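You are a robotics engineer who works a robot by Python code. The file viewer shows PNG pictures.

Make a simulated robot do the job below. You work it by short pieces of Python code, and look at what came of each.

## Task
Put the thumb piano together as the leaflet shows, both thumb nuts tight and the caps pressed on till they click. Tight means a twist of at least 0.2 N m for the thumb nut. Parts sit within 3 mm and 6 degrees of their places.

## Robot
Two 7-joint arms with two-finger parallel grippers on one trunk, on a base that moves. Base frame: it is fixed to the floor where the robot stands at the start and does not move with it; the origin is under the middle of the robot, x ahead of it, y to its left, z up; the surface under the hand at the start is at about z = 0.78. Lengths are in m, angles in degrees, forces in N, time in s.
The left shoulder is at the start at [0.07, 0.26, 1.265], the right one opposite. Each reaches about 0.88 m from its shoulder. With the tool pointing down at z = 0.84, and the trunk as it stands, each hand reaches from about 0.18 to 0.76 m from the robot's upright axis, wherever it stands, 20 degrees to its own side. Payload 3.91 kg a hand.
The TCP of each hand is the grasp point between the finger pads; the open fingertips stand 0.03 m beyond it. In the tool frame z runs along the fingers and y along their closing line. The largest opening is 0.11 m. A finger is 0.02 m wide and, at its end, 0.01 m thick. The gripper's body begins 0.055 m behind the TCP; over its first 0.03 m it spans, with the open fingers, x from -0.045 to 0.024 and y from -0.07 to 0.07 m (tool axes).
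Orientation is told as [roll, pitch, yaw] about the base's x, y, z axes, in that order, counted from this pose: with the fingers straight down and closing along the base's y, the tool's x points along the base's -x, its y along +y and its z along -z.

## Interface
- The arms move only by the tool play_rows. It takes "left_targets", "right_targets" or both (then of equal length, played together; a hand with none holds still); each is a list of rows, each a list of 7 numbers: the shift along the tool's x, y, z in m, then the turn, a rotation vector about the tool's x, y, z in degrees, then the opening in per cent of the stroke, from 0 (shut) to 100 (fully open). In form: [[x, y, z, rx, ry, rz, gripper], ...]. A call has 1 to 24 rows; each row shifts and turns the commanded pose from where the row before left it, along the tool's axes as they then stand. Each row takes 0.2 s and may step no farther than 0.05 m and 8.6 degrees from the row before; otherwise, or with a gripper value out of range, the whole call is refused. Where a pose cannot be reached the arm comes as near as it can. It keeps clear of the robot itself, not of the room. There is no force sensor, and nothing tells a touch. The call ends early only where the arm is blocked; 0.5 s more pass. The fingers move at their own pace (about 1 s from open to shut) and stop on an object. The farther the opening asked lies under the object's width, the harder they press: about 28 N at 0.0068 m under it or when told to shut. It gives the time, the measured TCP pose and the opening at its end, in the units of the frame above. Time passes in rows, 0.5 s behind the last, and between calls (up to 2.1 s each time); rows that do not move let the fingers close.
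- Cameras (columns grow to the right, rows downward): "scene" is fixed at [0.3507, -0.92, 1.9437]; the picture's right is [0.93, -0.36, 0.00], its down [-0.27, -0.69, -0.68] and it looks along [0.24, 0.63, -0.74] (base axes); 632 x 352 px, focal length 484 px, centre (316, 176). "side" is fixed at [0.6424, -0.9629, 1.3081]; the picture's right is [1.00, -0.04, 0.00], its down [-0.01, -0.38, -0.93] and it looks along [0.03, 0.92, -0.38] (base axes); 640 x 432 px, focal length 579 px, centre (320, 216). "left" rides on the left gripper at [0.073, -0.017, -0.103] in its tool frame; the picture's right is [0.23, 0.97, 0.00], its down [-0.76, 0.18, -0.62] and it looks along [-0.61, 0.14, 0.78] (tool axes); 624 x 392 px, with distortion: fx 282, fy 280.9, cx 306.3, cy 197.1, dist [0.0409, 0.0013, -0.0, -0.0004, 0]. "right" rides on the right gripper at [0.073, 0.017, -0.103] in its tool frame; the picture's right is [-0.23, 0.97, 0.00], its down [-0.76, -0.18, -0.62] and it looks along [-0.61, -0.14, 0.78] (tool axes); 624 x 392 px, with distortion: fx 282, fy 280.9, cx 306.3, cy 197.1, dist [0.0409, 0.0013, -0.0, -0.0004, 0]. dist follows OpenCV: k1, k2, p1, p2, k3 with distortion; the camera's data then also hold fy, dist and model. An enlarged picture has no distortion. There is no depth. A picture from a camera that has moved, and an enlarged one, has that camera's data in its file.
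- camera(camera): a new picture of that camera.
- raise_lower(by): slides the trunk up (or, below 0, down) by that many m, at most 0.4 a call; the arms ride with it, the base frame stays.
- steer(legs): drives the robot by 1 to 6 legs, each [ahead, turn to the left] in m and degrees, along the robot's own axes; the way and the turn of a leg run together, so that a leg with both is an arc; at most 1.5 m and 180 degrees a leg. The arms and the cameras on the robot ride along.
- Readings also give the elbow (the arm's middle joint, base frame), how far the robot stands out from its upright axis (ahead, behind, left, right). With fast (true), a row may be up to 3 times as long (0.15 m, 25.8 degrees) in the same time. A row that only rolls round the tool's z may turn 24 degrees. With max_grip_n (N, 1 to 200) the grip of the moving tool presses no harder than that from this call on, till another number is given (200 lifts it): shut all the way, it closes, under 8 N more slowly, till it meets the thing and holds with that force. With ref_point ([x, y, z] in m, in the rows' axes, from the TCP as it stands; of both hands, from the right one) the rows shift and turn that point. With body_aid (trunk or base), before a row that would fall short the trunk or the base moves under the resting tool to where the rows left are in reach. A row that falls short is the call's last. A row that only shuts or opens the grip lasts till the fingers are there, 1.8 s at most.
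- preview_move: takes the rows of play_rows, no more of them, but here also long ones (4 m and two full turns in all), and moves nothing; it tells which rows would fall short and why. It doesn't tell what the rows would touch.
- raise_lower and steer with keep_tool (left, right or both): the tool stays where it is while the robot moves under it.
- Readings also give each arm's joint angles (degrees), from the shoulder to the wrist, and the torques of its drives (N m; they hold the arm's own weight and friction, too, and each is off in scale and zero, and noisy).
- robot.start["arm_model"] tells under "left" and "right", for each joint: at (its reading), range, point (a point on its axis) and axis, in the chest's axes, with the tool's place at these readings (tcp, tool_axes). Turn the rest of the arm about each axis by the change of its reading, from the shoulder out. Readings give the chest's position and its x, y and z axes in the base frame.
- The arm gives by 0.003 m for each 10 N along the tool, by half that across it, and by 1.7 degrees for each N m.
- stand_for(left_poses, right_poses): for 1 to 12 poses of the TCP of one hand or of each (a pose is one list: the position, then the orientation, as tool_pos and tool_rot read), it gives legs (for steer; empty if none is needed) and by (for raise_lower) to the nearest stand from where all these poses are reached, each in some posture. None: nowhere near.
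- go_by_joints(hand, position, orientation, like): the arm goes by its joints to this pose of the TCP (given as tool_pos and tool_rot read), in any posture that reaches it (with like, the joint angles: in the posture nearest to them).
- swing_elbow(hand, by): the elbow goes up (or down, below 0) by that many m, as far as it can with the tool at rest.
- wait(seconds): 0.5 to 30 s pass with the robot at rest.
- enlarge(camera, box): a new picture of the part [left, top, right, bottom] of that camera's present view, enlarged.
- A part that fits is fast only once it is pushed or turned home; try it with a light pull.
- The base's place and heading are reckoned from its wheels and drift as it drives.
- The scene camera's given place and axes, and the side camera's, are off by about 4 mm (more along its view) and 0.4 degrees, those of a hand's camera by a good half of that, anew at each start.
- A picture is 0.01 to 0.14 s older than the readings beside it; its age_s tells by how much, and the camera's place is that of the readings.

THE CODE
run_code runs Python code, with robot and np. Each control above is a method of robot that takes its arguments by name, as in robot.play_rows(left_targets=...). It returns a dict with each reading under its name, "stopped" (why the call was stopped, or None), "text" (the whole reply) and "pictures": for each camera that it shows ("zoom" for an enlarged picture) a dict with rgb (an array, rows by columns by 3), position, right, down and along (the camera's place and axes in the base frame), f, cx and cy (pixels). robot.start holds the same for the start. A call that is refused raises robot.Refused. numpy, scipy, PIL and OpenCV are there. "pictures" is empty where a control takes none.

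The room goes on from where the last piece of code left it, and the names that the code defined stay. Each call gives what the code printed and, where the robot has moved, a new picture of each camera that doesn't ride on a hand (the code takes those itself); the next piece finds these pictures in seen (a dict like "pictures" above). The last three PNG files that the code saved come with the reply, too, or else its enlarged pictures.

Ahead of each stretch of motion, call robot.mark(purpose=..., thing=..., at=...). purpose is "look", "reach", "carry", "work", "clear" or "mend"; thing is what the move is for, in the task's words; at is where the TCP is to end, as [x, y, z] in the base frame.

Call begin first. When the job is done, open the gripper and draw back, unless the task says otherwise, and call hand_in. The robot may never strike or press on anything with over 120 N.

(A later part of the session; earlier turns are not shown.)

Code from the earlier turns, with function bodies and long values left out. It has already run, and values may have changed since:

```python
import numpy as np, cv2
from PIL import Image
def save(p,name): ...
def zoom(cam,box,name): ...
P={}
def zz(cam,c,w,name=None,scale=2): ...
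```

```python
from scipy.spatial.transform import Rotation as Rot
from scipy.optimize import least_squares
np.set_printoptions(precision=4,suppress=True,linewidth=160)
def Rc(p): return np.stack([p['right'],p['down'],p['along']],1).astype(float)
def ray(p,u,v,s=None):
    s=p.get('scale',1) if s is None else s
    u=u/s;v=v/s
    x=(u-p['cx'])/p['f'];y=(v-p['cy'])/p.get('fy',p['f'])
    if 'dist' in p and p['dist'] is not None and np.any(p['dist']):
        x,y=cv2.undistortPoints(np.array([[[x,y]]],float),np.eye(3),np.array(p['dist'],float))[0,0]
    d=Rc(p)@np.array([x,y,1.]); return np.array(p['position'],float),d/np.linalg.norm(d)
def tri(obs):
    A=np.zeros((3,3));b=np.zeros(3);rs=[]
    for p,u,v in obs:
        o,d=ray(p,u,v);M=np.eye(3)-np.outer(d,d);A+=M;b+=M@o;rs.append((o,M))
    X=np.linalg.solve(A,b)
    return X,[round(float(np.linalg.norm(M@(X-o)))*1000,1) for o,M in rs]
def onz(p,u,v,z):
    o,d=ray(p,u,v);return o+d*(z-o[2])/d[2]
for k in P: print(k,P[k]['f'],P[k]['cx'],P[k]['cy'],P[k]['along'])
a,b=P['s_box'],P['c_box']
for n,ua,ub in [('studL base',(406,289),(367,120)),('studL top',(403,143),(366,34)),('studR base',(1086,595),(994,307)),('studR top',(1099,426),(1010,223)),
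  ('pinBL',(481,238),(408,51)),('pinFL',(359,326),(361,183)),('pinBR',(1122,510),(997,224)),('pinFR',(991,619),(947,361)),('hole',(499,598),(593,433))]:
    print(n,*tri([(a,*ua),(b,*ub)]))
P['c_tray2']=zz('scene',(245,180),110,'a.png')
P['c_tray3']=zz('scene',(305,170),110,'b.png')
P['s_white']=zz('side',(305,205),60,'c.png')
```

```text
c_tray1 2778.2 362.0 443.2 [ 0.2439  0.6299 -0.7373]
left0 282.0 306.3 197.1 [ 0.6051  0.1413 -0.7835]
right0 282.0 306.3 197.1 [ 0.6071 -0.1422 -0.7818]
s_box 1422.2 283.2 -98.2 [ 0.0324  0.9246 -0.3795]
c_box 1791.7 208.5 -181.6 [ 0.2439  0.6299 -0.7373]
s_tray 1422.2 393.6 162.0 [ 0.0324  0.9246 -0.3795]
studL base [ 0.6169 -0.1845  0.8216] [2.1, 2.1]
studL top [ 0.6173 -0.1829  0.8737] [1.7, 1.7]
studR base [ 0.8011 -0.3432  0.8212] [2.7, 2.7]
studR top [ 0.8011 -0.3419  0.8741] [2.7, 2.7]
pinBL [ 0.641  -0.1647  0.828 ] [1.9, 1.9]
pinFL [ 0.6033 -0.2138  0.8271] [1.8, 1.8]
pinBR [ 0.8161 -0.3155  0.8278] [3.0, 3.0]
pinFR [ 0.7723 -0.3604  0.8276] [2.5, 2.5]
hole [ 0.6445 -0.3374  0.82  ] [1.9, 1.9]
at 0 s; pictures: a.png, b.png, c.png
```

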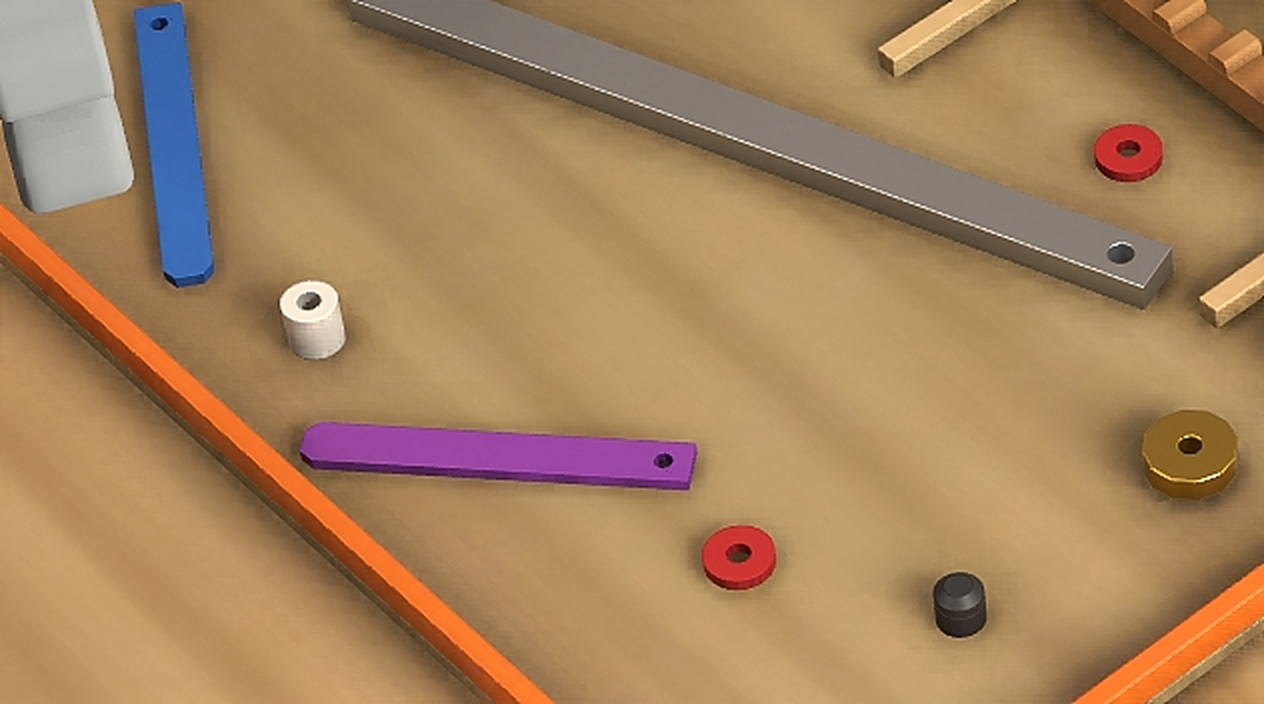

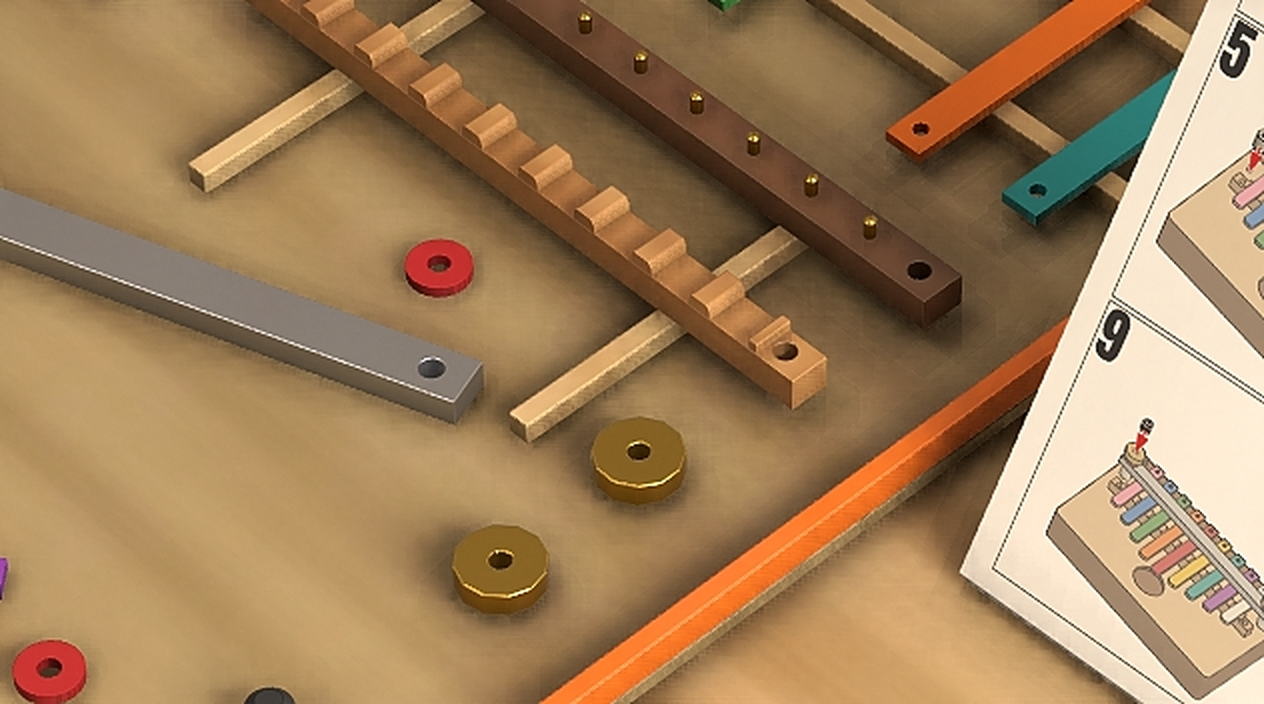

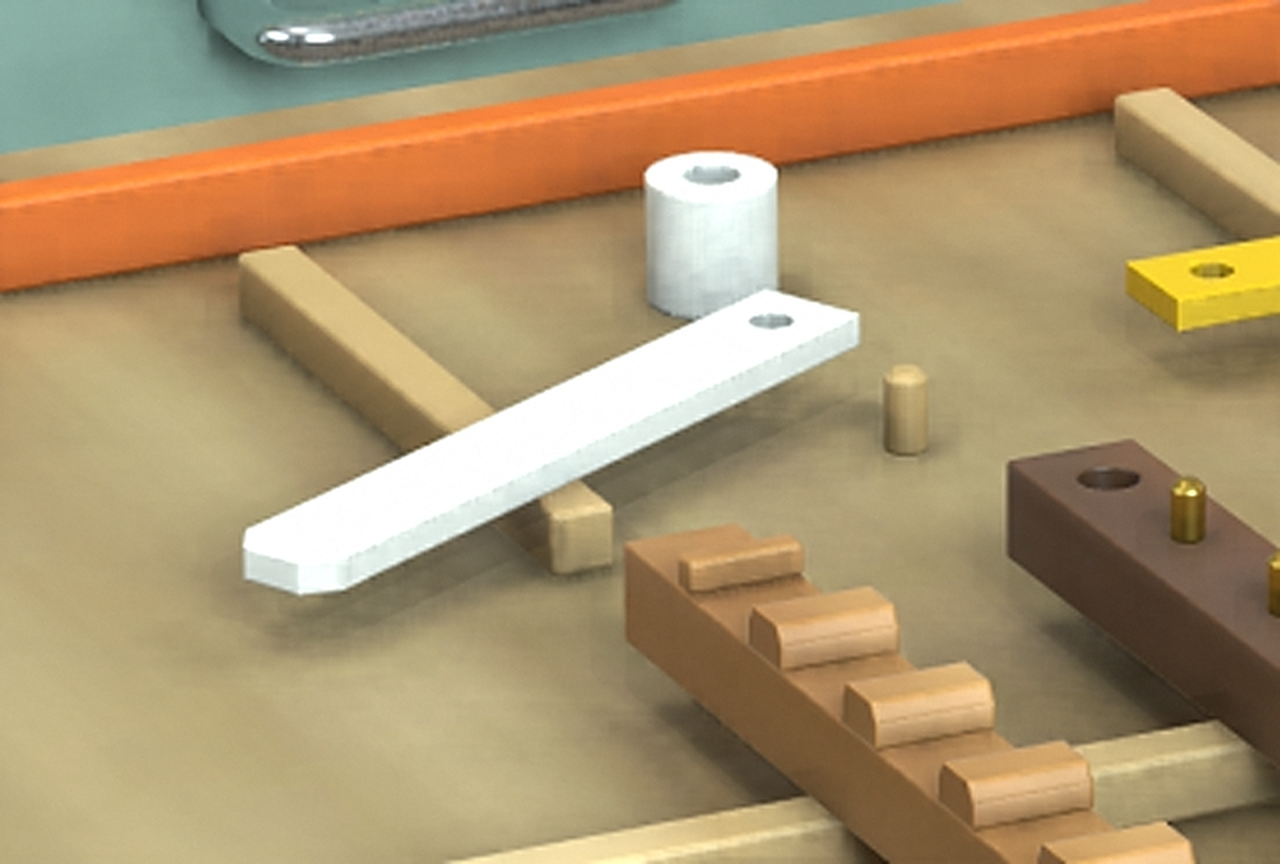

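```python
P['side0']=robot.camera(camera='side')['pictures']['side'];P['scene0']=robot.camera(camera='scene')['pictures']['scene']
a,b=P['side0'],P['scene0']
for n,ua,ub in [('leaf TL',(444,134),(371,104)),('leaf TR',(640,205),(498,177)),('leaf BL',(370,276),(334,189)),('leaf BR',(541,417),(444,267)),('table FL',(100,220),(130,172)),('tray FL',(167,211),(176,153)),('tray FR',(219,297),(259,230)),('tray BL',(366,179),(296,88))]:
    print(n,*tri([(a,*ua),(b,*ub)]))
for n,u in [('tableFL',(130,172)),('front edge',(298,351)),('table BL',(293,82)),('tableBR',(504,219)),('right edge',(385,351)),('chess corner',(547,184))]:
    print(n,onz(b,*u,0.78))
a=P['s_tray']
for n,ua,(k,ub) in [('yellow',(847,234),('c_tray1',(310,179))),('pink',(905,259),('c_tray1',(428,226))),('red',(917,293),('c_tray1',(483,314))),('green',(1018,352),('c_tray1',(691,438))),('orange',(1108,425),('c_tray1',(886,588))),
   ('white',(745,246),('c_tray1',(166,245))),('white tip',(629,302),('c_tray1',(54,432))),('yellow tip',(1049,202),('c_tray1',(581,15))),('spacer2',(729,211),('c_tray1',(110,164))),('back1',(822,283),('c_tray1',(346,342))),('back2',(1069,468),('c_tray3',(919,270))),('br2',(959,488),('c_tray3',(786,351))),
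   ('bar2',(728,473),('c_tray3',(431,367))),('nutA',(716,554),('c_tray3',(500,559))),('nutB',(839,524),('c_tray3',(638,451))),('washer1',(401,561),('c_tray2',(738,553))),('washer2',(766,441),('c_tray2',(1128,149))),('cap1',(522,583),('c_tray2',(959,584))),('spacer1',(220,410),('c_tray2',(309,301))),('purple',(385,517),('c_tray2',(663,460))),('blue',(232,318),('c_tray2',(159,23)))]:
    print(n,*tri([(a,*ua),(P[k],*ub)]))
P['l_white']=zz('left',(305,190),100,'a.png')
P['c_base']=zz('scene',(150,270),290,'b.png')
P['r_white']=zz('right',(560,135),100,'c.png')
```

```text
leaf TL [0.9009 0.0536 1.0473] [1.5, 1.5]
leaf TR [ 1.0552 -0.3293  1.0586] [6.5, 6.5]
leaf BL [ 0.7671 -0.0076  0.7923] [2.5, 2.5]
leaf BR [ 0.9487 -0.3734  0.7775] [3.1, 3.1]
table FL [0.172  0.306  0.7849] [0.6, 0.6]
tray FL [0.327  0.323  0.7995] [2.3, 2.3]
tray FR [ 0.4978 -0.0786  0.7955] [0.2, 0.2]
tray BL [0.8164 0.4945 0.8147] [0.6, 0.6]
tableFL [0.1717 0.3117 0.78  ]
front edge [ 0.4845 -0.4524  0.78  ]
table BL [0.8333 0.5792 0.78  ]
tableBR [ 1.2012 -0.2948  0.78  ]
right edge [ 0.6833 -0.5294  0.78  ]
chess corner [ 1.4156 -0.2265  0.78  ]
yellow [0.7231 0.1614 0.8965] [18.3, 18.3]
pink [0.7479 0.0676 0.926 ] [27.3, 27.3]
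red [ 0.7436 -0.0199  0.9454] [25.1, 25.1]
green [ 0.7689 -0.1799  0.9958] [35.2, 35.2]
orange [ 0.7789 -0.3237  1.0406] [41.3, 41.3]
white [0.6604 0.1737 0.876 ] [4.2, 4.2]
white tip [0.5868 0.0641 0.8845] [32.0, 32.0]
yellow tip [0.8425 0.1484 0.9447] [64.8, 64.8]
spacer2 [0.6558 0.269  0.8577] [3.2, 3.2]
back1 [0.6964 0.0127 0.9276] [7.8, 7.8]
back2 [0.7928 0.0899 0.8094] [2.4, 2.4]
br2 [0.7464 0.0753 0.8081] [2.3, 2.3]
bar2 [0.6537 0.1146 0.7979] [1.9, 1.9]
nutA [0.6478 0.0392 0.7984] [1.9, 1.9]
nutB [0.6971 0.0626 0.799 ] [2.3, 2.3]
washer1 [0.5227 0.0531 0.7904] [1.7, 1.7]
washer2 [0.6705 0.1573 0.7927] [2.1, 2.1]
cap1 [0.5731 0.0126 0.8008] [1.7, 1.7]
spacer1 [0.4345 0.1727 0.8044] [1.5, 1.5]
purple [0.5127 0.0923 0.7909] [1.7, 1.7]
blue [0.4195 0.3095 0.7923] [1.0, 1.0]
at 0 s; pictures: a.png, b.png, c.png
```

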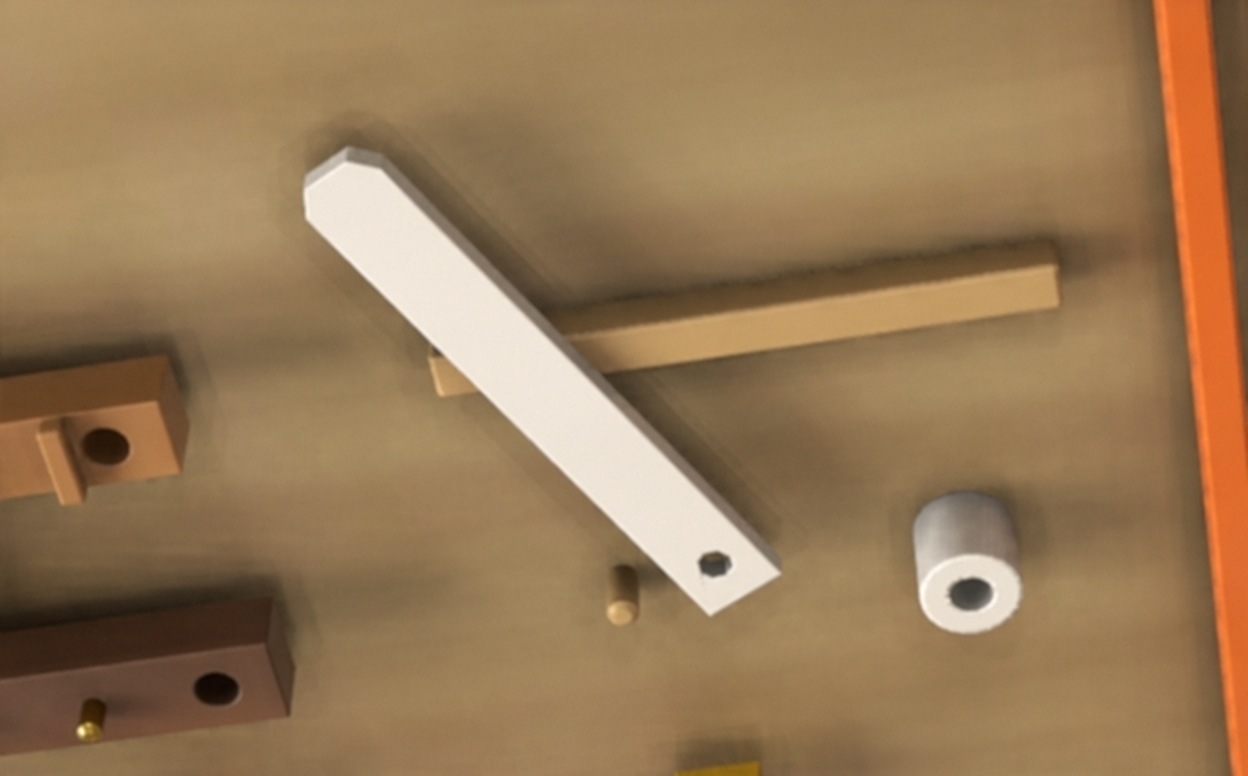

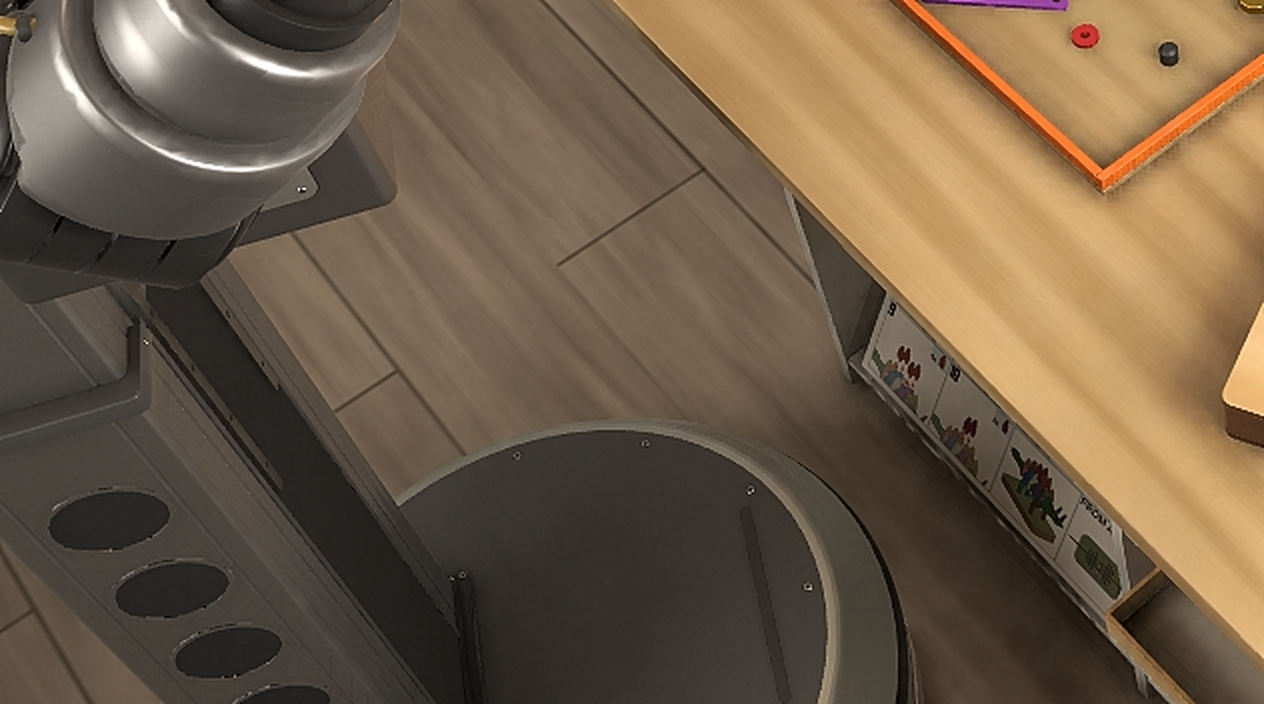

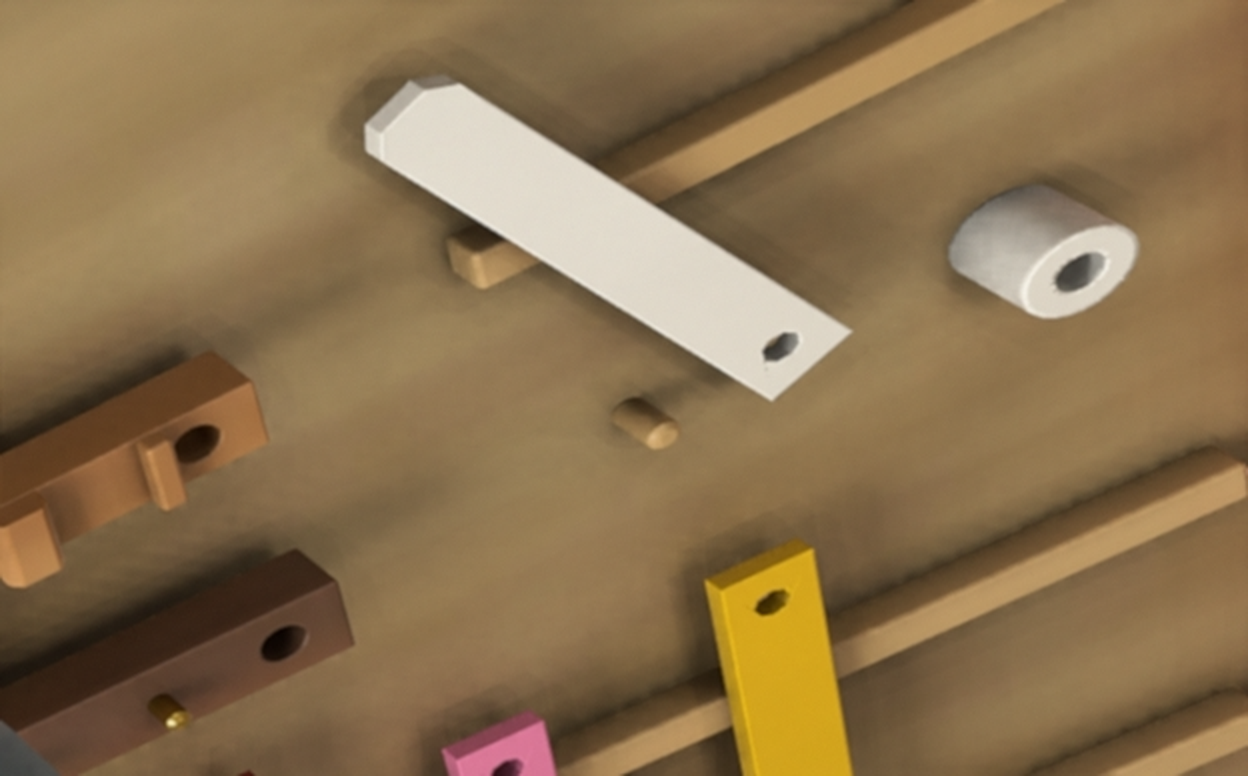

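```python
P['c_tray1']['scale']=2
a=P['s_tray']
for n,ua,(k,ub) in [('yellow',(847,234),('c_tray1',(310,179))),('pink',(905,259),('c_tray1',(428,226))),('red',(917,293),('c_tray1',(483,314))),('green',(1018,352),('c_tray1',(691,438))),('orange',(1108,425),('c_tray1',(886,588))),
   ('white',(745,246),('c_tray1',(166,245))),('white tip',(629,302),('c_tray1',(54,432))),('yellow tip',(1049,202),('c_tray1',(581,15))),('spacer2',(729,211),('c_tray1',(110,164))),('back1',(822,283),('c_tray1',(346,342)))]:
    print(n,*tri([(a,*ua),(P[k],*ub)]))
l,r,s,c=P['l_white'],P['r_white'],P['s_white'],P['c_tray1']
for n,ul,ur,us,uc in [('w hole',(714,564),(780,347),(771,321),(166,245)),('w c1',(711,614),(773,400),(859,314),(196,235)),('w c2',(781,573),(852,331),(768,290),(155,226)),('w tip1',(306,186),(384,130),(299,563),(66,435)),('peg',(622,612),(661,433),(906,372),(224,263)),('spacer',(970,594),(1080,271),(711,174),(110,164)),('back1',(216,689),(284,643),(1108,478),(346,342))]:
    print(n,*tri([(l,*ul),(r,*ur),(s,*us),(c,*uc)]),*tri([(l,*ul),(r,*ur)]))
print(onz(P['c_base'],850,378,0.0),onz(P['c_base'],1147,697,0.0),onz(P['c_base'],1110,612,0.6))
```

```text
yellow [0.718  0.3854 0.8026] [2.2, 2.2]
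pink [0.7452 0.3511 0.8019] [1.9, 1.9]
red [0.7477 0.3065 0.8015] [1.9, 1.9]
green [0.7878 0.231  0.8017] [2.3, 2.3]
orange [0.8181 0.1506 0.8011] [2.1, 2.1]
white [0.6662 0.3725 0.8017] [2.0, 2.0]
white tip [0.6094 0.3053 0.7993] [1.6, 1.6]
yellow tip [0.8264 0.4327 0.8014] [2.2, 2.2]
spacer2 [0.6592 0.4093 0.8073] [1.5, 1.5]
back1 [0.7017 0.301  0.8095] [1.8, 1.8]
w hole [0.6687 0.3783 0.7987] [5.5, 4.5, 1.6, 3.9] [0.6807 0.3854 0.786 ] [2.0, 2.0]
w c1 [0.679  0.3803 0.7985] [5.5, 4.4, 1.8, 4.1] [0.6912 0.3875 0.7859] [2.0, 2.0]
w c2 [0.6684 0.3889 0.7984] [5.5, 4.4, 1.7, 4.1] [0.6805 0.3964 0.7855] [2.0, 2.0]
w tip1 [0.6144 0.3055 0.7982] [4.8, 3.7, 1.6, 3.5] [0.623  0.3094 0.7883] [1.7, 1.7]
peg [0.6839 0.367  0.7959] [5.7, 4.7, 1.9, 4.0] [0.6963 0.3738 0.7827] [2.4, 2.4]
spacer [0.6623 0.4172 0.8028] [5.4, 4.6, 1.7, 3.7] [0.6749 0.4261 0.789 ] [2.0, 2.0]
back1 [0.7047 0.307  0.8064] [5.7, 4.1, 1.5, 4.2] [0.7158 0.3114 0.7962] [2.5, 2.5]
[0.2742 0.3528 0.    ] [ 0.4636 -0.0888  0.    ] [ 0.423  -0.2807  0.6   ]
at 0 s; pictures: none, as the robot has not moved
```

```python
P['c_under']=zz('scene',(225,290),180,'a.png')
P['s_fing']=zz('side',(105,45),130,'b.png')
P['r_floor']=zz('right',(160,100),320,'c.png')
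AM=robot.start['arm_model']
def fk(arm,q,full=False):
    m=AM[arm];T=np.eye(4);pts=[];axs=[]
    for i in range(7):
        a=np.array(m['axis'][i]);a=a/np.linalg.norm(a);p=np.array(m['point'][i])
        pts.append(T[:3,:3]@p+T[:3,3]);axs.append(T[:3,:3]@a)
        R=Rot.from_rotvec(a*np.radians(q[i]-m['at'][i])).as_matrix();D=np.eye(4);D[:3,:3]=R;D[:3,3]=p-R@p;T=T@D
    pos=T[:3,:3]@np.array(m['tcp'])+T[:3,3];R=T[:3,:3]@np.array(m['tool_axes']).T
    return (pos,R,np.array(pts),np.array(axs)) if full else (pos,R)
R0=np.diag([-1.,1,-1])
def Rt(rpy): return Rot.from_euler('xyz',rpy,degrees=True).as_matrix()@R0
def rpy(R): return Rot.from_matrix(R@R0.T).as_euler('xyz',degrees=True)
for q in ([0,0,0,2,0,0,0],[90,0,0,2,0,0,0],[90,0,0,90,0,0,0]):
    print(fk('left',q,True))
```

```text
(array([ 0.0874,  0.2602, -0.8786]), array([[-0.9994, -0.    ,  0.0351],
       [-0.    ,  1.    ,  0.0002],
       [-0.0351,  0.0002, -0.9994]]), array([[ 0.0698,  0.1876,  0.0001],
       [ 0.0698,  0.26  ,  0.0001],
       [ 0.0698,  0.26  , -0.1134],
       [ 0.1009,  0.26  , -0.3782],
       [ 0.0779,  0.2601, -0.6112],
       [ 0.0807,  0.2601, -0.6887],
       [ 0.0826,  0.2601, -0.7437]]), array([[ 0.    , -1.    , -0.0001],
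       [ 1.    , -0.    ,  0.0001],
       [-0.0001, -0.0001,  1.    ],
       [-0.    , -1.    , -0.0002],
       [ 0.9994, -0.0001,  0.035 ],
       [-0.0001, -1.    , -0.0002],
       [-0.0351, -0.0002,  0.9994]]))
(array([0.9485, 0.2601, 0.0177]), array([[ 0.0351, -0.0001,  0.9994],
       [ 0.0001,  1.    ,  0.0001],
       [-0.9994,  0.0001,  0.0351]]), array([[0.0698, 0.1876, 0.0001],
       [0.0698, 0.26  , 0.0001],
       [0.1833, 0.26  , 0.0002],
       [0.4481, 0.26  , 0.0312],
       [0.6811, 0.26  , 0.0083],
       [0.7587, 0.2601, 0.011 ],
       [0.8136, 0.2601, 0.0129]]), array([[ 0.    , -1.    , -0.0001],
       [-0.0001, -0.0001,  1.    ],
       [-1.    ,  0.    , -0.0001],
       [ 0.0001, -1.    , -0.0001],
       [-0.035 , -0.0002,  0.9994],
       [ 0.0001, -1.    , -0.0002],
       [-0.9994, -0.0001, -0.0351]]))
(array([0.4791, 0.26  , 0.5308]), array([[ 1.    ,  0.    , -0.0002],
       [-0.    ,  1.    , -0.0001],
       [ 0.0002,  0.0001,  1.    ]]), array([[0.0698, 0.1876, 0.0001],
       [0.0698, 0.26  , 0.0001],
       [0.1833, 0.26  , 0.0002],
       [0.4481, 0.26  , 0.0312],
       [0.4792, 0.26  , 0.2632],
       [0.4791, 0.26  , 0.3408],
       [0.4791, 0.26  , 0.3958]]), array([[ 0.    , -1.    , -0.0001],
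       [-0.0001, -0.0001,  1.    ],
       [-1.    ,  0.    , -0.0001],
       [ 0.0001, -1.    , -0.0001],
       [-1.    , -0.0001, -0.0001],
       [ 0.0001, -1.    , -0.0002],
       [ 0.0002,  0.0001, -1.    ]]))
at 0 s; pictures: a.png, b.png, c.png
```

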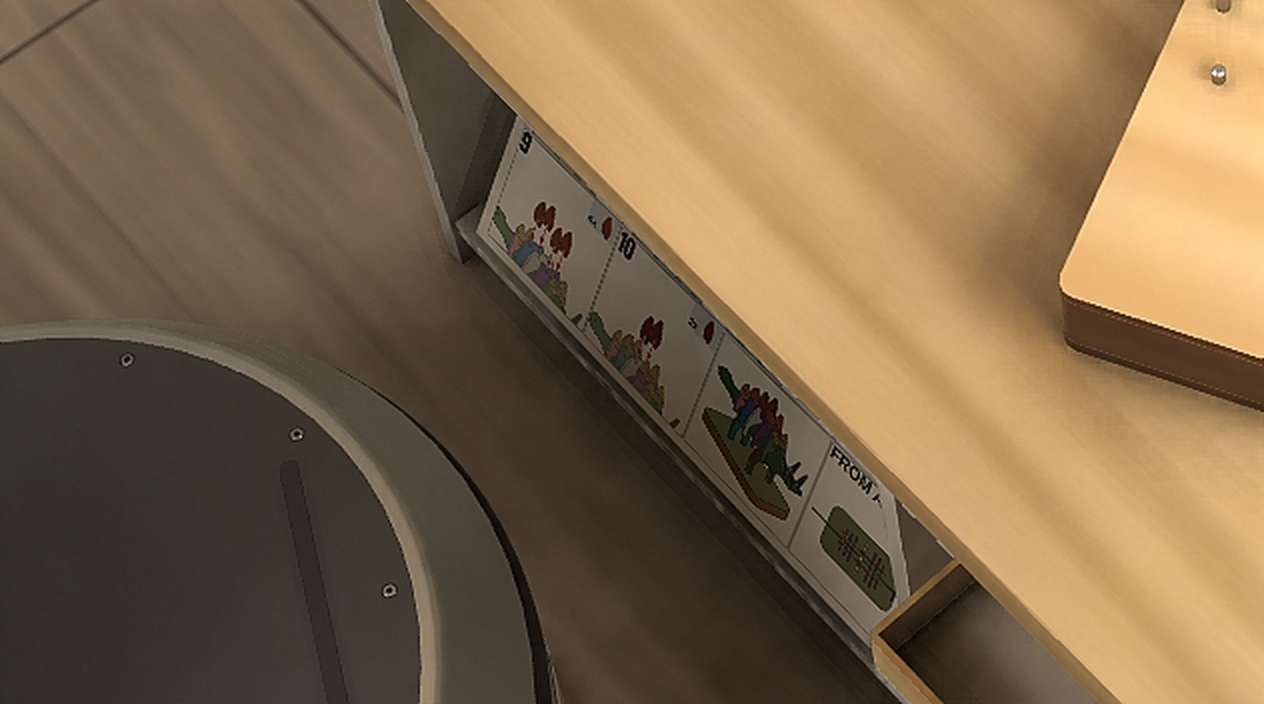

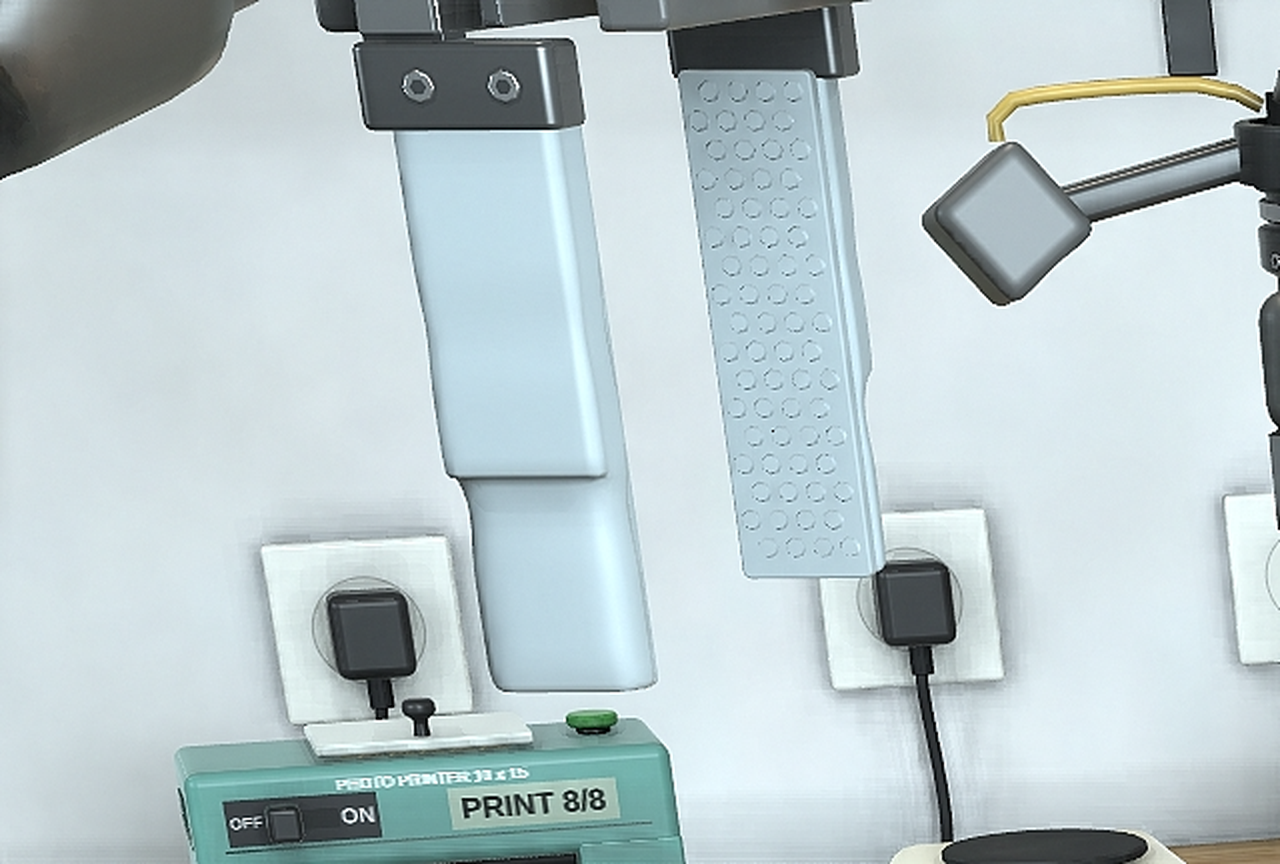

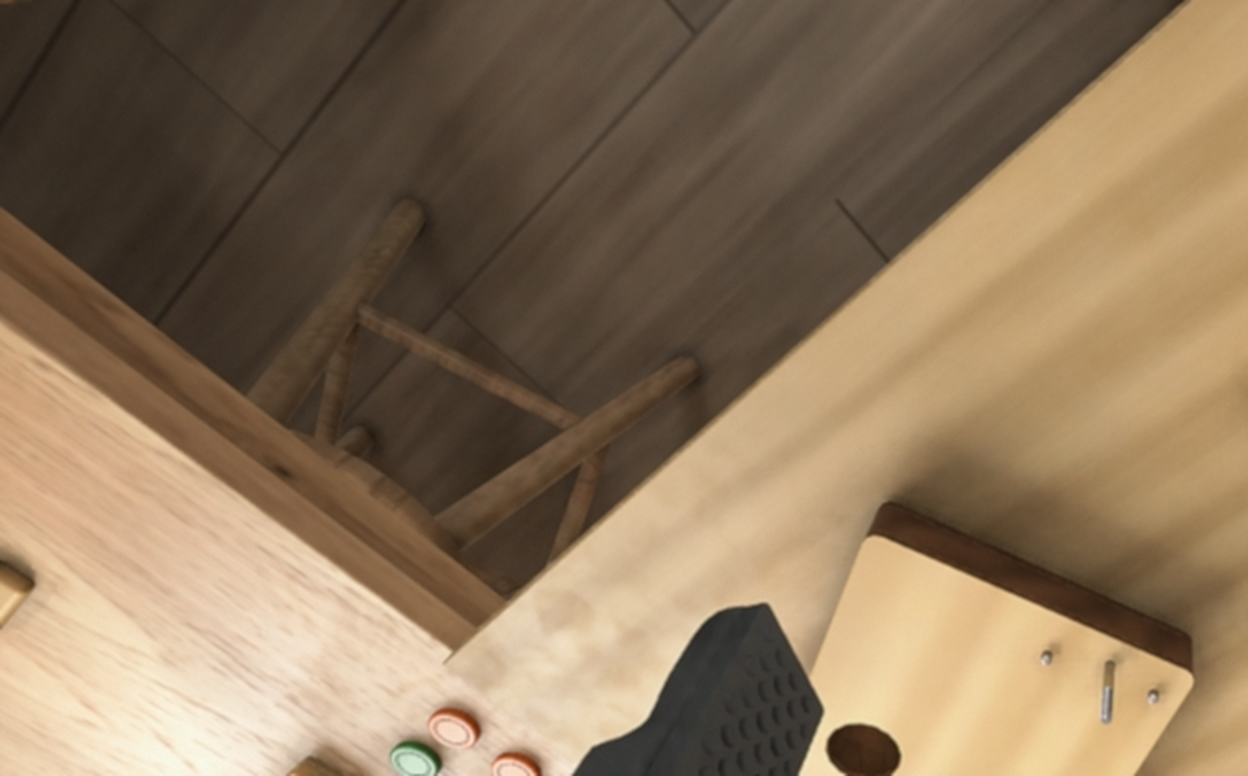

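```python
p=P['c_under']
for z in (0.1,0.2,0.3):
    pts=np.array([onz(p,u,v,z)[:2] for u,v in [(0,328),(130,319),(300,355),(400,413),(490,510),(550,680)]])
    r=least_squares(lambda c:np.linalg.norm(pts-c[:2],axis=1)-c[2],[0,0,.3]);print(z,r.x,np.linalg.norm(pts,axis=1))
nn=np.array([0.925,0.379]);tt=np.array([-0.379,0.925])
for z in (0,0.05,0.1,0.2,0.3,0.4,0.5):
    q=onz(p,873,632,z)[:2];q2=onz(p,460,262,z)[:2];print(z,'box corner',q@nn,q@tt,' shelf foot',q2@nn,q2@tt)
def ik(arm,pos,R,q0,iters=60,w=0.05):
    rg=np.array(AM[arm]['range']);mid=rg.mean(1);half=(rg[:,1]-rg[:,0])/2;q=np.array(q0,float)
    for it in range(iters):
        p,Rr,pts,axs=fk(arm,q,True)
        e=np.r_[pos-p,0.3*Rot.from_matrix(R@Rr.T).as_rotvec()]
        J=np.vstack([np.cross(axs,p-pts).T,0.3*axs.T])
        Jp=J.T@np.linalg.inv(J@J.T+1e-4*np.eye(6))
        s=(q-mid)/half
        dq=Jp@e+(np.eye(7)-np.linalg.pinv(J)@J)@(-w*s**7*3)*(it<iters-8)
        dq=dq/max(1,np.abs(dq).max()/0.3)
        q=np.clip(q+np.degrees(dq),rg[:,0],rg[:,1])
    return q,np.linalg.norm(e),np.minimum(q-rg[:,0],rg[:,1]-q).min()
keys={'yellow':([.75,.40,.828],23),'teal':([.868,.125,.828],23),'back':([.747,.195,.83],-67),'blue':([.415,.28,.817],-100),'purple':([.485,.105,.817],-205),'white':([.645,.347,.83],-132),'sp2':([.66,.41,.82],-60),
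 'tL':([.635,-.205,.87],-131),'tR':([.775,-.33,.87],-131),'studR':([.801,-.343,.91],-131),'studL':([.617,-.184,.88],-41)}
def ev(bx,by,h,dz,arm='left',keys=keys,pr=True):
    Rb=Rot.from_euler('z',h,degrees=True).as_matrix();c=np.array([bx,by,1.2646+dz]);out=[]
    for k,(p,y) in keys.items():
        q,e,m=ik(arm,Rb.T@(np.array(p)-c),Rb.T@Rt([0,0,y]),[100,50,-110,80,-70,0,90] if arm=='left' else [100,50,-110,80,-70,0,-90])
        out.append((k,e,m))
        if pr: print(' ',k,q.round(0),round(e,4),round(m),(Rb@fk(arm,q,True)[2][3]+c).round(2))
    return out
for n0,t0,h,dz in [(0.07,-0.2,-23,0),(0.07,-0.25,-15,-0.05)]:
    b=n0*nn+t0*tt;print(b,h,dz);ev(*b,h,dz)
```

```text
0.1 [-0.0438  0.0261  0.3146] [0.3367 0.3248 0.3067 0.2944 0.2825 0.2691]
0.2 [-0.0224 -0.0252  0.2975] [0.2697 0.2656 0.2636 0.2651 0.2704 0.2787]
0.3 [-0.001  -0.0766  0.2804] [0.2052 0.2119 0.2305 0.2475 0.2697 0.2964]
0 box corner 0.4206553072843068 -0.16645722496752902  shelf foot 0.38484171033529646 0.21597006144674855
0.05 box corner 0.4092096673377022 -0.18748562634203308  shelf foot 0.3743173441693424 0.18510404916484416
0.1 box corner 0.3977640273910977 -0.2085140277165371  shelf foot 0.3637929780033884 0.15423803688293974
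0.2 box corner 0.37487274749788846 -0.2505708304655453  shelf foot 0.34274424567148043 0.09250601231913134
0.3 box corner 0.35198146760467924 -0.2926276332145535  shelf foot 0.32169551333957236 0.030773987755322734
0.4 box corner 0.3290901877114701 -0.33468443596356157  shelf foot 0.3006467810076643 -0.030958036808486085
0.5 box corner 0.306198907818261 -0.37674123871256965  shelf foot 0.27959804867575627 -0.0926900613722947
[ 0.1406 -0.1585] -23 0
  yellow [ 61.  76. -94.  53. -59.  13. 117.] 0.0 25 [0.55 0.34 1.2 ]
  teal [ 72.  46. -92.  45. -70.   2. 136.] 0.0 14 [0.65 0.18 1.17]
  back [ 71.  70. -99.  87. -62.  -5.  62.] 0.0 22 [0.58 0.31 1.21]
  blue [  29.   99. -111.  129.  -10.  -30.   15.] 0.0 15 [0.43 0.41 1.29]
  purple [  53.   70. -103.  137.  -62.  -42.  -34.] 0.0 7 [0.55 0.32 1.17]
  white [ 59.  91. -99.  92. -50.  -1. -18.] 0.0 34 [0.47 0.39 1.25]
  sp2 [ 54.  89. -98.  77. -47.   8.  45.] 0.0 37 [0.48 0.39 1.24]
  tL [  87.   20. -114.  102.  -66.   -8.   64.] 0.0 18 [0.68 0.   1.23]
  tR [  83.   -9. -121.   30.  -68.   22.   27.] 0.0 14 [ 0.61 -0.17  1.2 ]
  studR [  88.  -14. -145.   27.  -55.   46.   39.] 0.0 2 [ 0.6  -0.19  1.23]
  studL [  86.   23. -111.  109.  -70.  -10.  157.] 0.0 14 [0.68 0.02 1.23]
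[ 0.1595 -0.2047] -15 -0.05
  yellow [  77.   68. -103.   45.  -68.   14.  108.] 0.0 16 [0.54 0.31 1.17]
  teal [  81.   40. -102.   46.  -72.    7.  135.] 0.0 12 [0.64 0.16 1.16]
  back [  84.   65. -106.   86.  -68.   -1.   59.] 0.0 16 [0.56 0.3  1.19]
  blue [  58.  108. -112.  131.  -40.  -23.   15.] 0.0 13 [0.31 0.41 1.25]
  purple [  71.   71. -111.  143.  -69.  -34.  -33.] 0.0 1 [0.52 0.33 1.16]
  white [ 74.  87. -99.  89. -65.  -0. -25.] 0.0 19 [0.44 0.38 1.2 ]
  sp2 [ 70.  85. -98.  72. -63.   7.  34.] 0.0 21 [0.45 0.37 1.19]
  tL [  95.   16. -115.  109.  -66.   -3.   65.] 0.0 18 [0.67 0.01 1.23]
  tR [  90.   -9. -117.   44.  -70.   19.   31.] 0.0 14 [ 0.63 -0.15  1.2 ]
  studR [  94.  -16. -133.   33.  -66.   38.   30.] 0.0 7 [ 0.61 -0.19  1.22]
  studL [  95.   19. -113.  115.  -69.   -5.  159.] 0.0 13 [0.67 0.03 1.23]
at 0 s; pictures: none, as the robot has not moved
```

```python
import itertools,time
t0_=time.time();res=[]
kk={k:keys[k] for k in ['yellow','teal','purple','blue','tR','studR']}
kk['purple']=([.485,.105,.817],-205)
for t0,h,dz in itertools.product([-0.17,-0.22,-0.27,-0.32],[-35,-25,-15,-5],[0.03,-0.03]):
    b=0.065*nn+t0*tt;o=ev(*b,h,dz,keys=kk,pr=False)
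    res.append((min(m if e<1e-3 else -e*1000 for _,e,m in o),t0,h,dz,[round(m) if e<1e-3 else -round(e*1000) for _,e,m in o]))
for r in sorted(res,reverse=True)[:14]:print(r)
print(time.time()-t0_)
P['s_lh']=zz('side',(180,55),170,'a.png')
P['c_lh']=zz('scene',(150,45),170,'b.png')
```

```text
(np.float64(14.476526987261078), -0.32, -15, 0.03, [14, 18, 16, 32, 17, 16])
(np.float64(12.03366250706253), -0.22, -25, 0.03, [31, 17, 12, 23, 16, 16])
(np.float64(8.667704266624286), -0.27, -15, 0.03, [20, 18, 15, 26, 15, 9])
(np.float64(8.158494823265528), -0.32, -25, 0.03, [20, 21, 15, 8, 18, 17])
(np.float64(7.2297246624914635), -0.27, -25, 0.03, [33, 19, 13, 7, 17, 16])
(np.float64(6.751920769900295), -0.32, -15, -0.03, [20, 14, 7, 23, 16, 15])
(np.float64(6.1545164550502705), -0.32, -25, -0.03, [26, 16, 6, 13, 17, 16])
(np.float64(5.022089854244882), -0.27, -15, -0.03, [18, 13, 5, 18, 15, 12])
(np.float64(4.403028315916828), -0.32, -35, -0.03, [34, 22, 7, 4, 16, 15])
(np.float64(3.879755257999875), -0.27, -35, -0.03, [38, 18, 4, 7, 17, 15])
(np.float64(3.4223324249871894), -0.22, -35, 0.03, [39, 21, 11, 3, 18, 16])
(np.float64(3.1071477585356035), -0.27, -25, -0.03, [24, 14, 3, 15, 17, 15])
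(np.float64(2.5314722617858365), -0.17, -35, 0.03, [40, 18, 10, 3, 16, 15])
(np.float64(2.473264577336522), -0.32, -5, -0.03, [2, 19, 10, 25, 11, 4])
14.343905687332153
at 0 s; pictures: a.png, b.png
```

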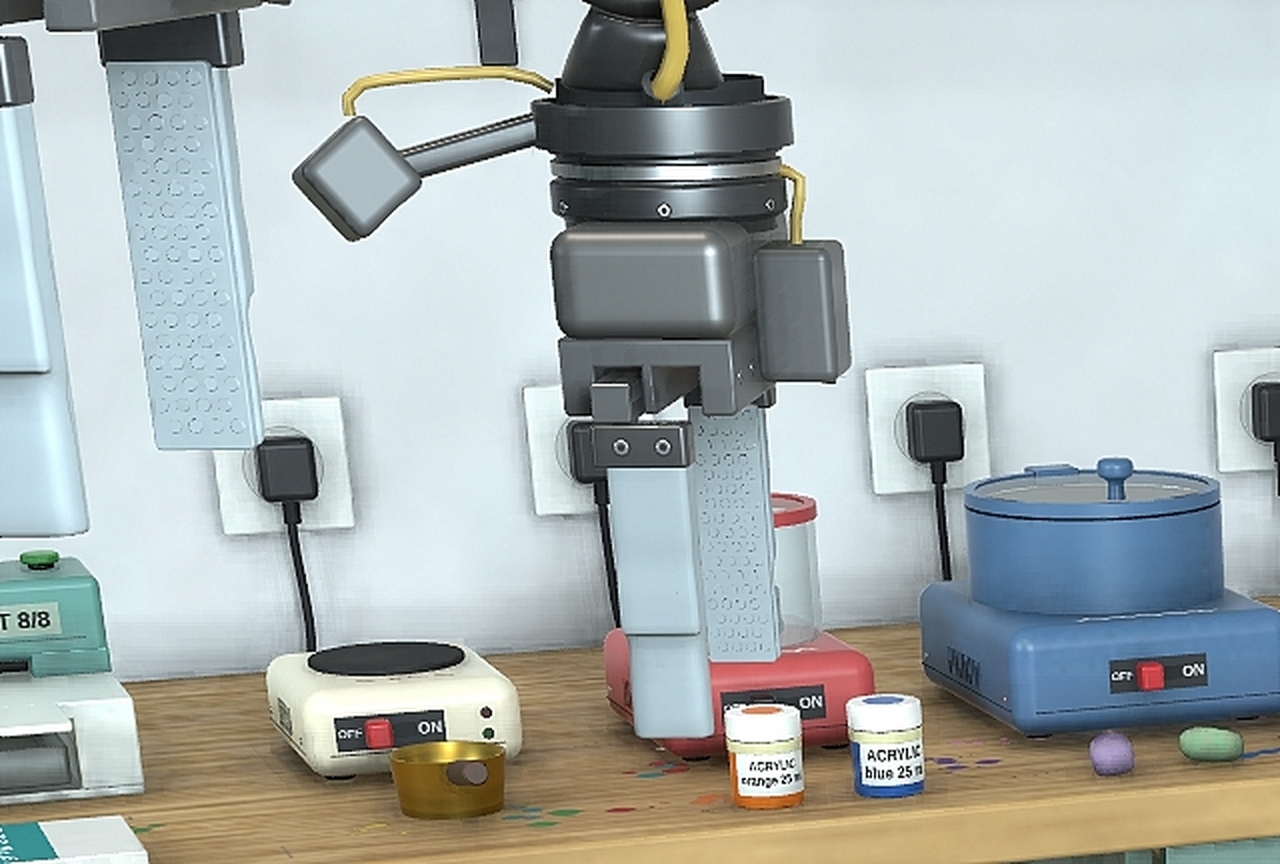

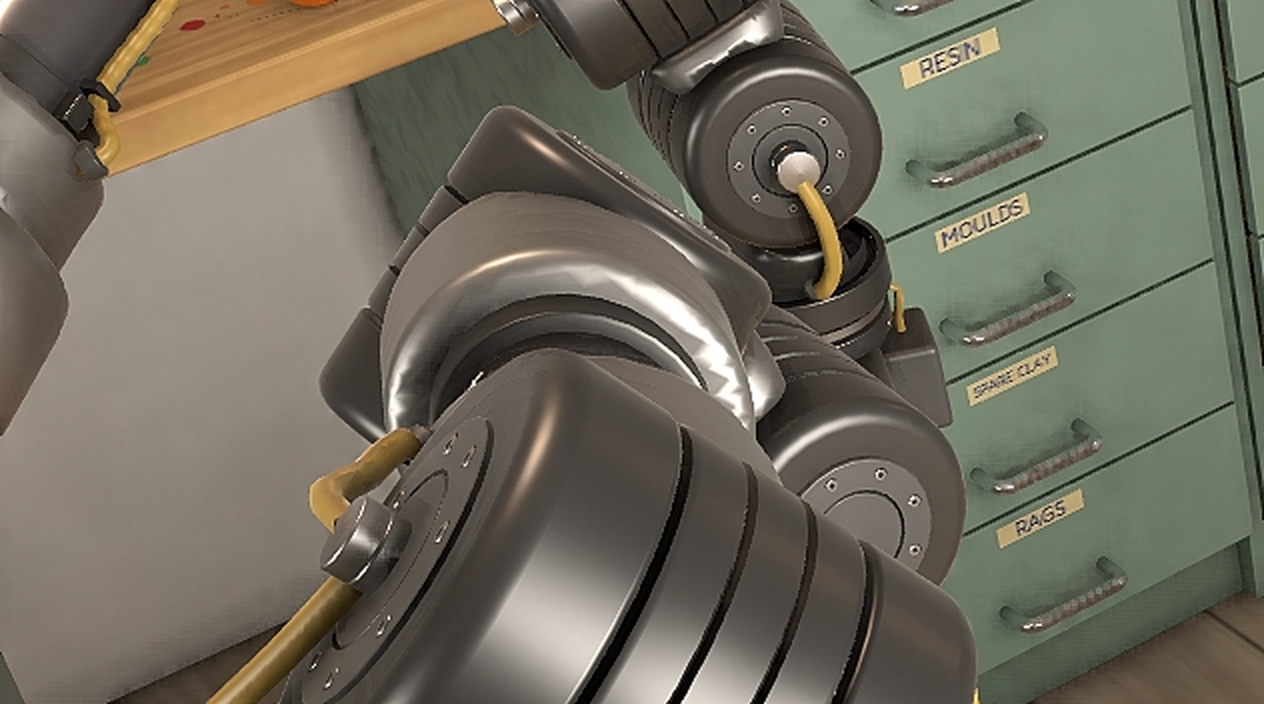

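```python
b=0.06*nn-0.26*tt;print(b)
ev(*b,-23,0.0)
ev(*b,-23,0.0,'right',{'hold':([.62,-.37,.83],-41),'hold2':([.62,-.37,.83],49)})
bear=np.degrees(np.arctan2(b[1],b[0]));d=np.linalg.norm(b)
robot.mark(purpose='reach',thing='thumb piano parts in the tray',at=[0.66,-0.10,1.11])
r=robot.steer(legs=[[0,float(bear)],[float(d),0],[0,float(-23-bear)]])
print(r['text'])
```

```text
[ 0.154  -0.2178]
  yellow [ 59.  73. -97.  38. -58.  23. 107.] 0.0 26 [0.56 0.28 1.19]
  teal [ 71.  52. -93.  48. -68.   3. 133.] 0.0 16 [0.65 0.16 1.18]
  back [ 68.  76. -98.  84. -60.  -3.  54.] 0.0 24 [0.56 0.28 1.21]
  blue [  91.  125. -139.  120.  -46.  -23.   -1.] 0.0 8 [0.26 0.37 1.24]
  purple [ 43.  83. -99. 135. -47. -41. -55.] 0.0 9 [0.51 0.32 1.21]
  white [  57.   94. -101.   85.  -46.    5.  -26.] 0.0 38 [0.47 0.34 1.26]
  sp2 [ 50.  89. -99.  67. -43.  17.  38.] 0.0 41 [0.49 0.33 1.24]
  tL [  87.   28. -114.  112.  -67.  -12.   65.] 0.0 17 [ 0.7  -0.    1.23]
  tR [  85.    8. -112.   59.  -68.    7.   36.] 0.0 16 [ 0.67 -0.13  1.22]
  studR [  89.    4. -115.   50.  -69.   15.   32.] 0.0 15 [ 0.67 -0.16  1.25]
  studL [  86.   31. -113.  119.  -69.  -14.  158.] 0.0 14 [0.7  0.02 1.23]
  hold [  87.  -14. -127.   73.  -54.    7. -162.] 0.0 9 [ 0.49 -0.52  1.23]
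  hold2 [  79.  -10. -110.   68.  -69.   -4.   97.] 0.0 13 [ 0.48 -0.54  1.18]
time: 6.3
left_tool_pos: [0.6542, -0.0975, 1.1077]
left_tool_rot: [-0.1, 0.1, -23.3]
left_gripper_width: 0.1099
left_joint angles: [120.3, 49.0, -107.3, 130.9, -81.7, 18.8, 170.4]
left_joint torques: [13.99, -3.95, 7.77, -3.1, 0.04, -0.14, 0.25]
left_elbow: [0.6441, 0.1386, 1.3927]
right_tool_pos: [0.4617, -0.455, 1.2238]
right_tool_rot: [0.0, -0.1, -23.5]
right_gripper_width: 0.1099
right_joint angles: [136.3, 16.4, -100.5, 123.8, -65.6, 38.1, -158.3]
right_joint torques: [16.33, 0.81, 4.59, -4.3, 0.09, 0.18, 0.3]
right_elbow: [0.3225, -0.66, 1.5314]
trunk travel left (down, up): [-0.775, 0.165]
robot x, y, heading: [0.151, -0.2228, -23.2]
stands out: [0.456, 0.284, 0.6, 0.406]
chest position: [0.1544, -0.2206, 1.2641]
chest axes: [[0.9179, -0.3968, 0.0001], [0.3968, 0.9179, -0.0006], [0.0001, 0.0006, 1.0]]
at 6 s; pictures: scene, side
```

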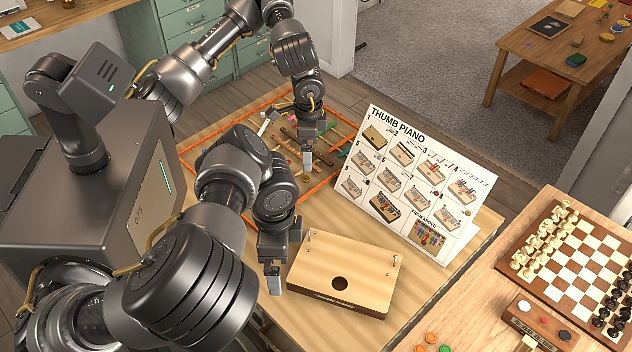

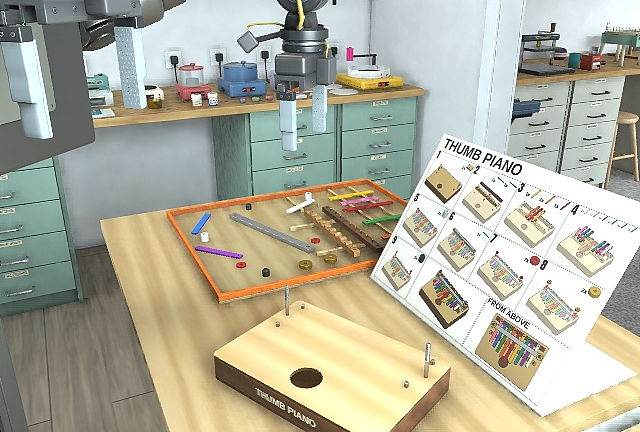

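```python
last=r
for h,n in (('left','a.png'),('right','b.png')):
    rr=robot.camera(camera=h); p=rr['pictures'][h]; P[h+'1']=p;p['scale']=2
    im=Image.fromarray(p['rgb']); im.resize((im.width*2,im.height*2),Image.LANCZOS).save(n)
    print({k:v for k,v in p.items() if k!='rgb'})
    print(rr['text'])
P['s_lf1']=zz('side',(305,115),110,'c.png')
for i in range(3):
    p=zz('left',(300,100),110);print({k:v for k,v in p.items() if k!='rgb'})
```

```text
{'position': array([ 0.582 , -0.0847,  1.2133]), 'right': array([0.1763, 0.9843, 0.0002]), 'down': array([ 0.7708, -0.1382,  0.622 ]), 'along': array([ 0.6122, -0.1095, -0.7831]), 'f': 282.0, 'cx': 306.3, 'cy': 197.1, 'fy': 280.9, 'dist': array([ 0.0409,  0.0013, -0.    , -0.0004,  0.    ]), 'model': 'radial', 'age_s': 0.041, 'scale': 2}
taken
{'position': array([ 0.4007, -0.4095,  1.3257]), 'right': array([0.5949, 0.8037, 0.0017]), 'down': array([ 0.6277, -0.466 ,  0.6235]), 'along': array([ 0.502 , -0.3699, -0.7818]), 'f': 282.0, 'cx': 306.3, 'cy': 197.1, 'fy': 280.9, 'dist': array([ 0.0409,  0.0013, -0.    , -0.0004,  0.    ]), 'model': 'radial', 'age_s': 0.041, 'scale': 2}
taken
{'position': array([ 0.582 , -0.0847,  1.2133]), 'right': array([0.1763, 0.9843, 0.0002]), 'down': array([ 0.7708, -0.1382,  0.622 ]), 'along': array([ 0.6122, -0.1095, -0.7831]), 'f': 1601.5, 'cx': 347.4, 'cy': 746.4, 'age_s': 0.041, 'scale': 2}
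{'position': array([ 0.582 , -0.0847,  1.2133]), 'right': array([0.1763, 0.9843, 0.0002]), 'down': array([ 0.7708, -0.1382,  0.622 ]), 'along': array([ 0.6122, -0.1095, -0.7831]), 'f': 1601.5, 'cx': 347.4, 'cy': 746.4, 'age_s': 0.041, 'scale': 2}
{'position': array([ 0.582 , -0.0847,  1.2133]), 'right': array([0.1763, 0.9843, 0.0002]), 'down': array([ 0.7708, -0.1382,  0.622 ]), 'along': array([ 0.6122, -0.1095, -0.7831]), 'f': 1601.5, 'cx': 347.4, 'cy': 746.4, 'age_s': 0.041, 'scale': 2}
at 6 s; pictures: a.png, b.png, c.png
```

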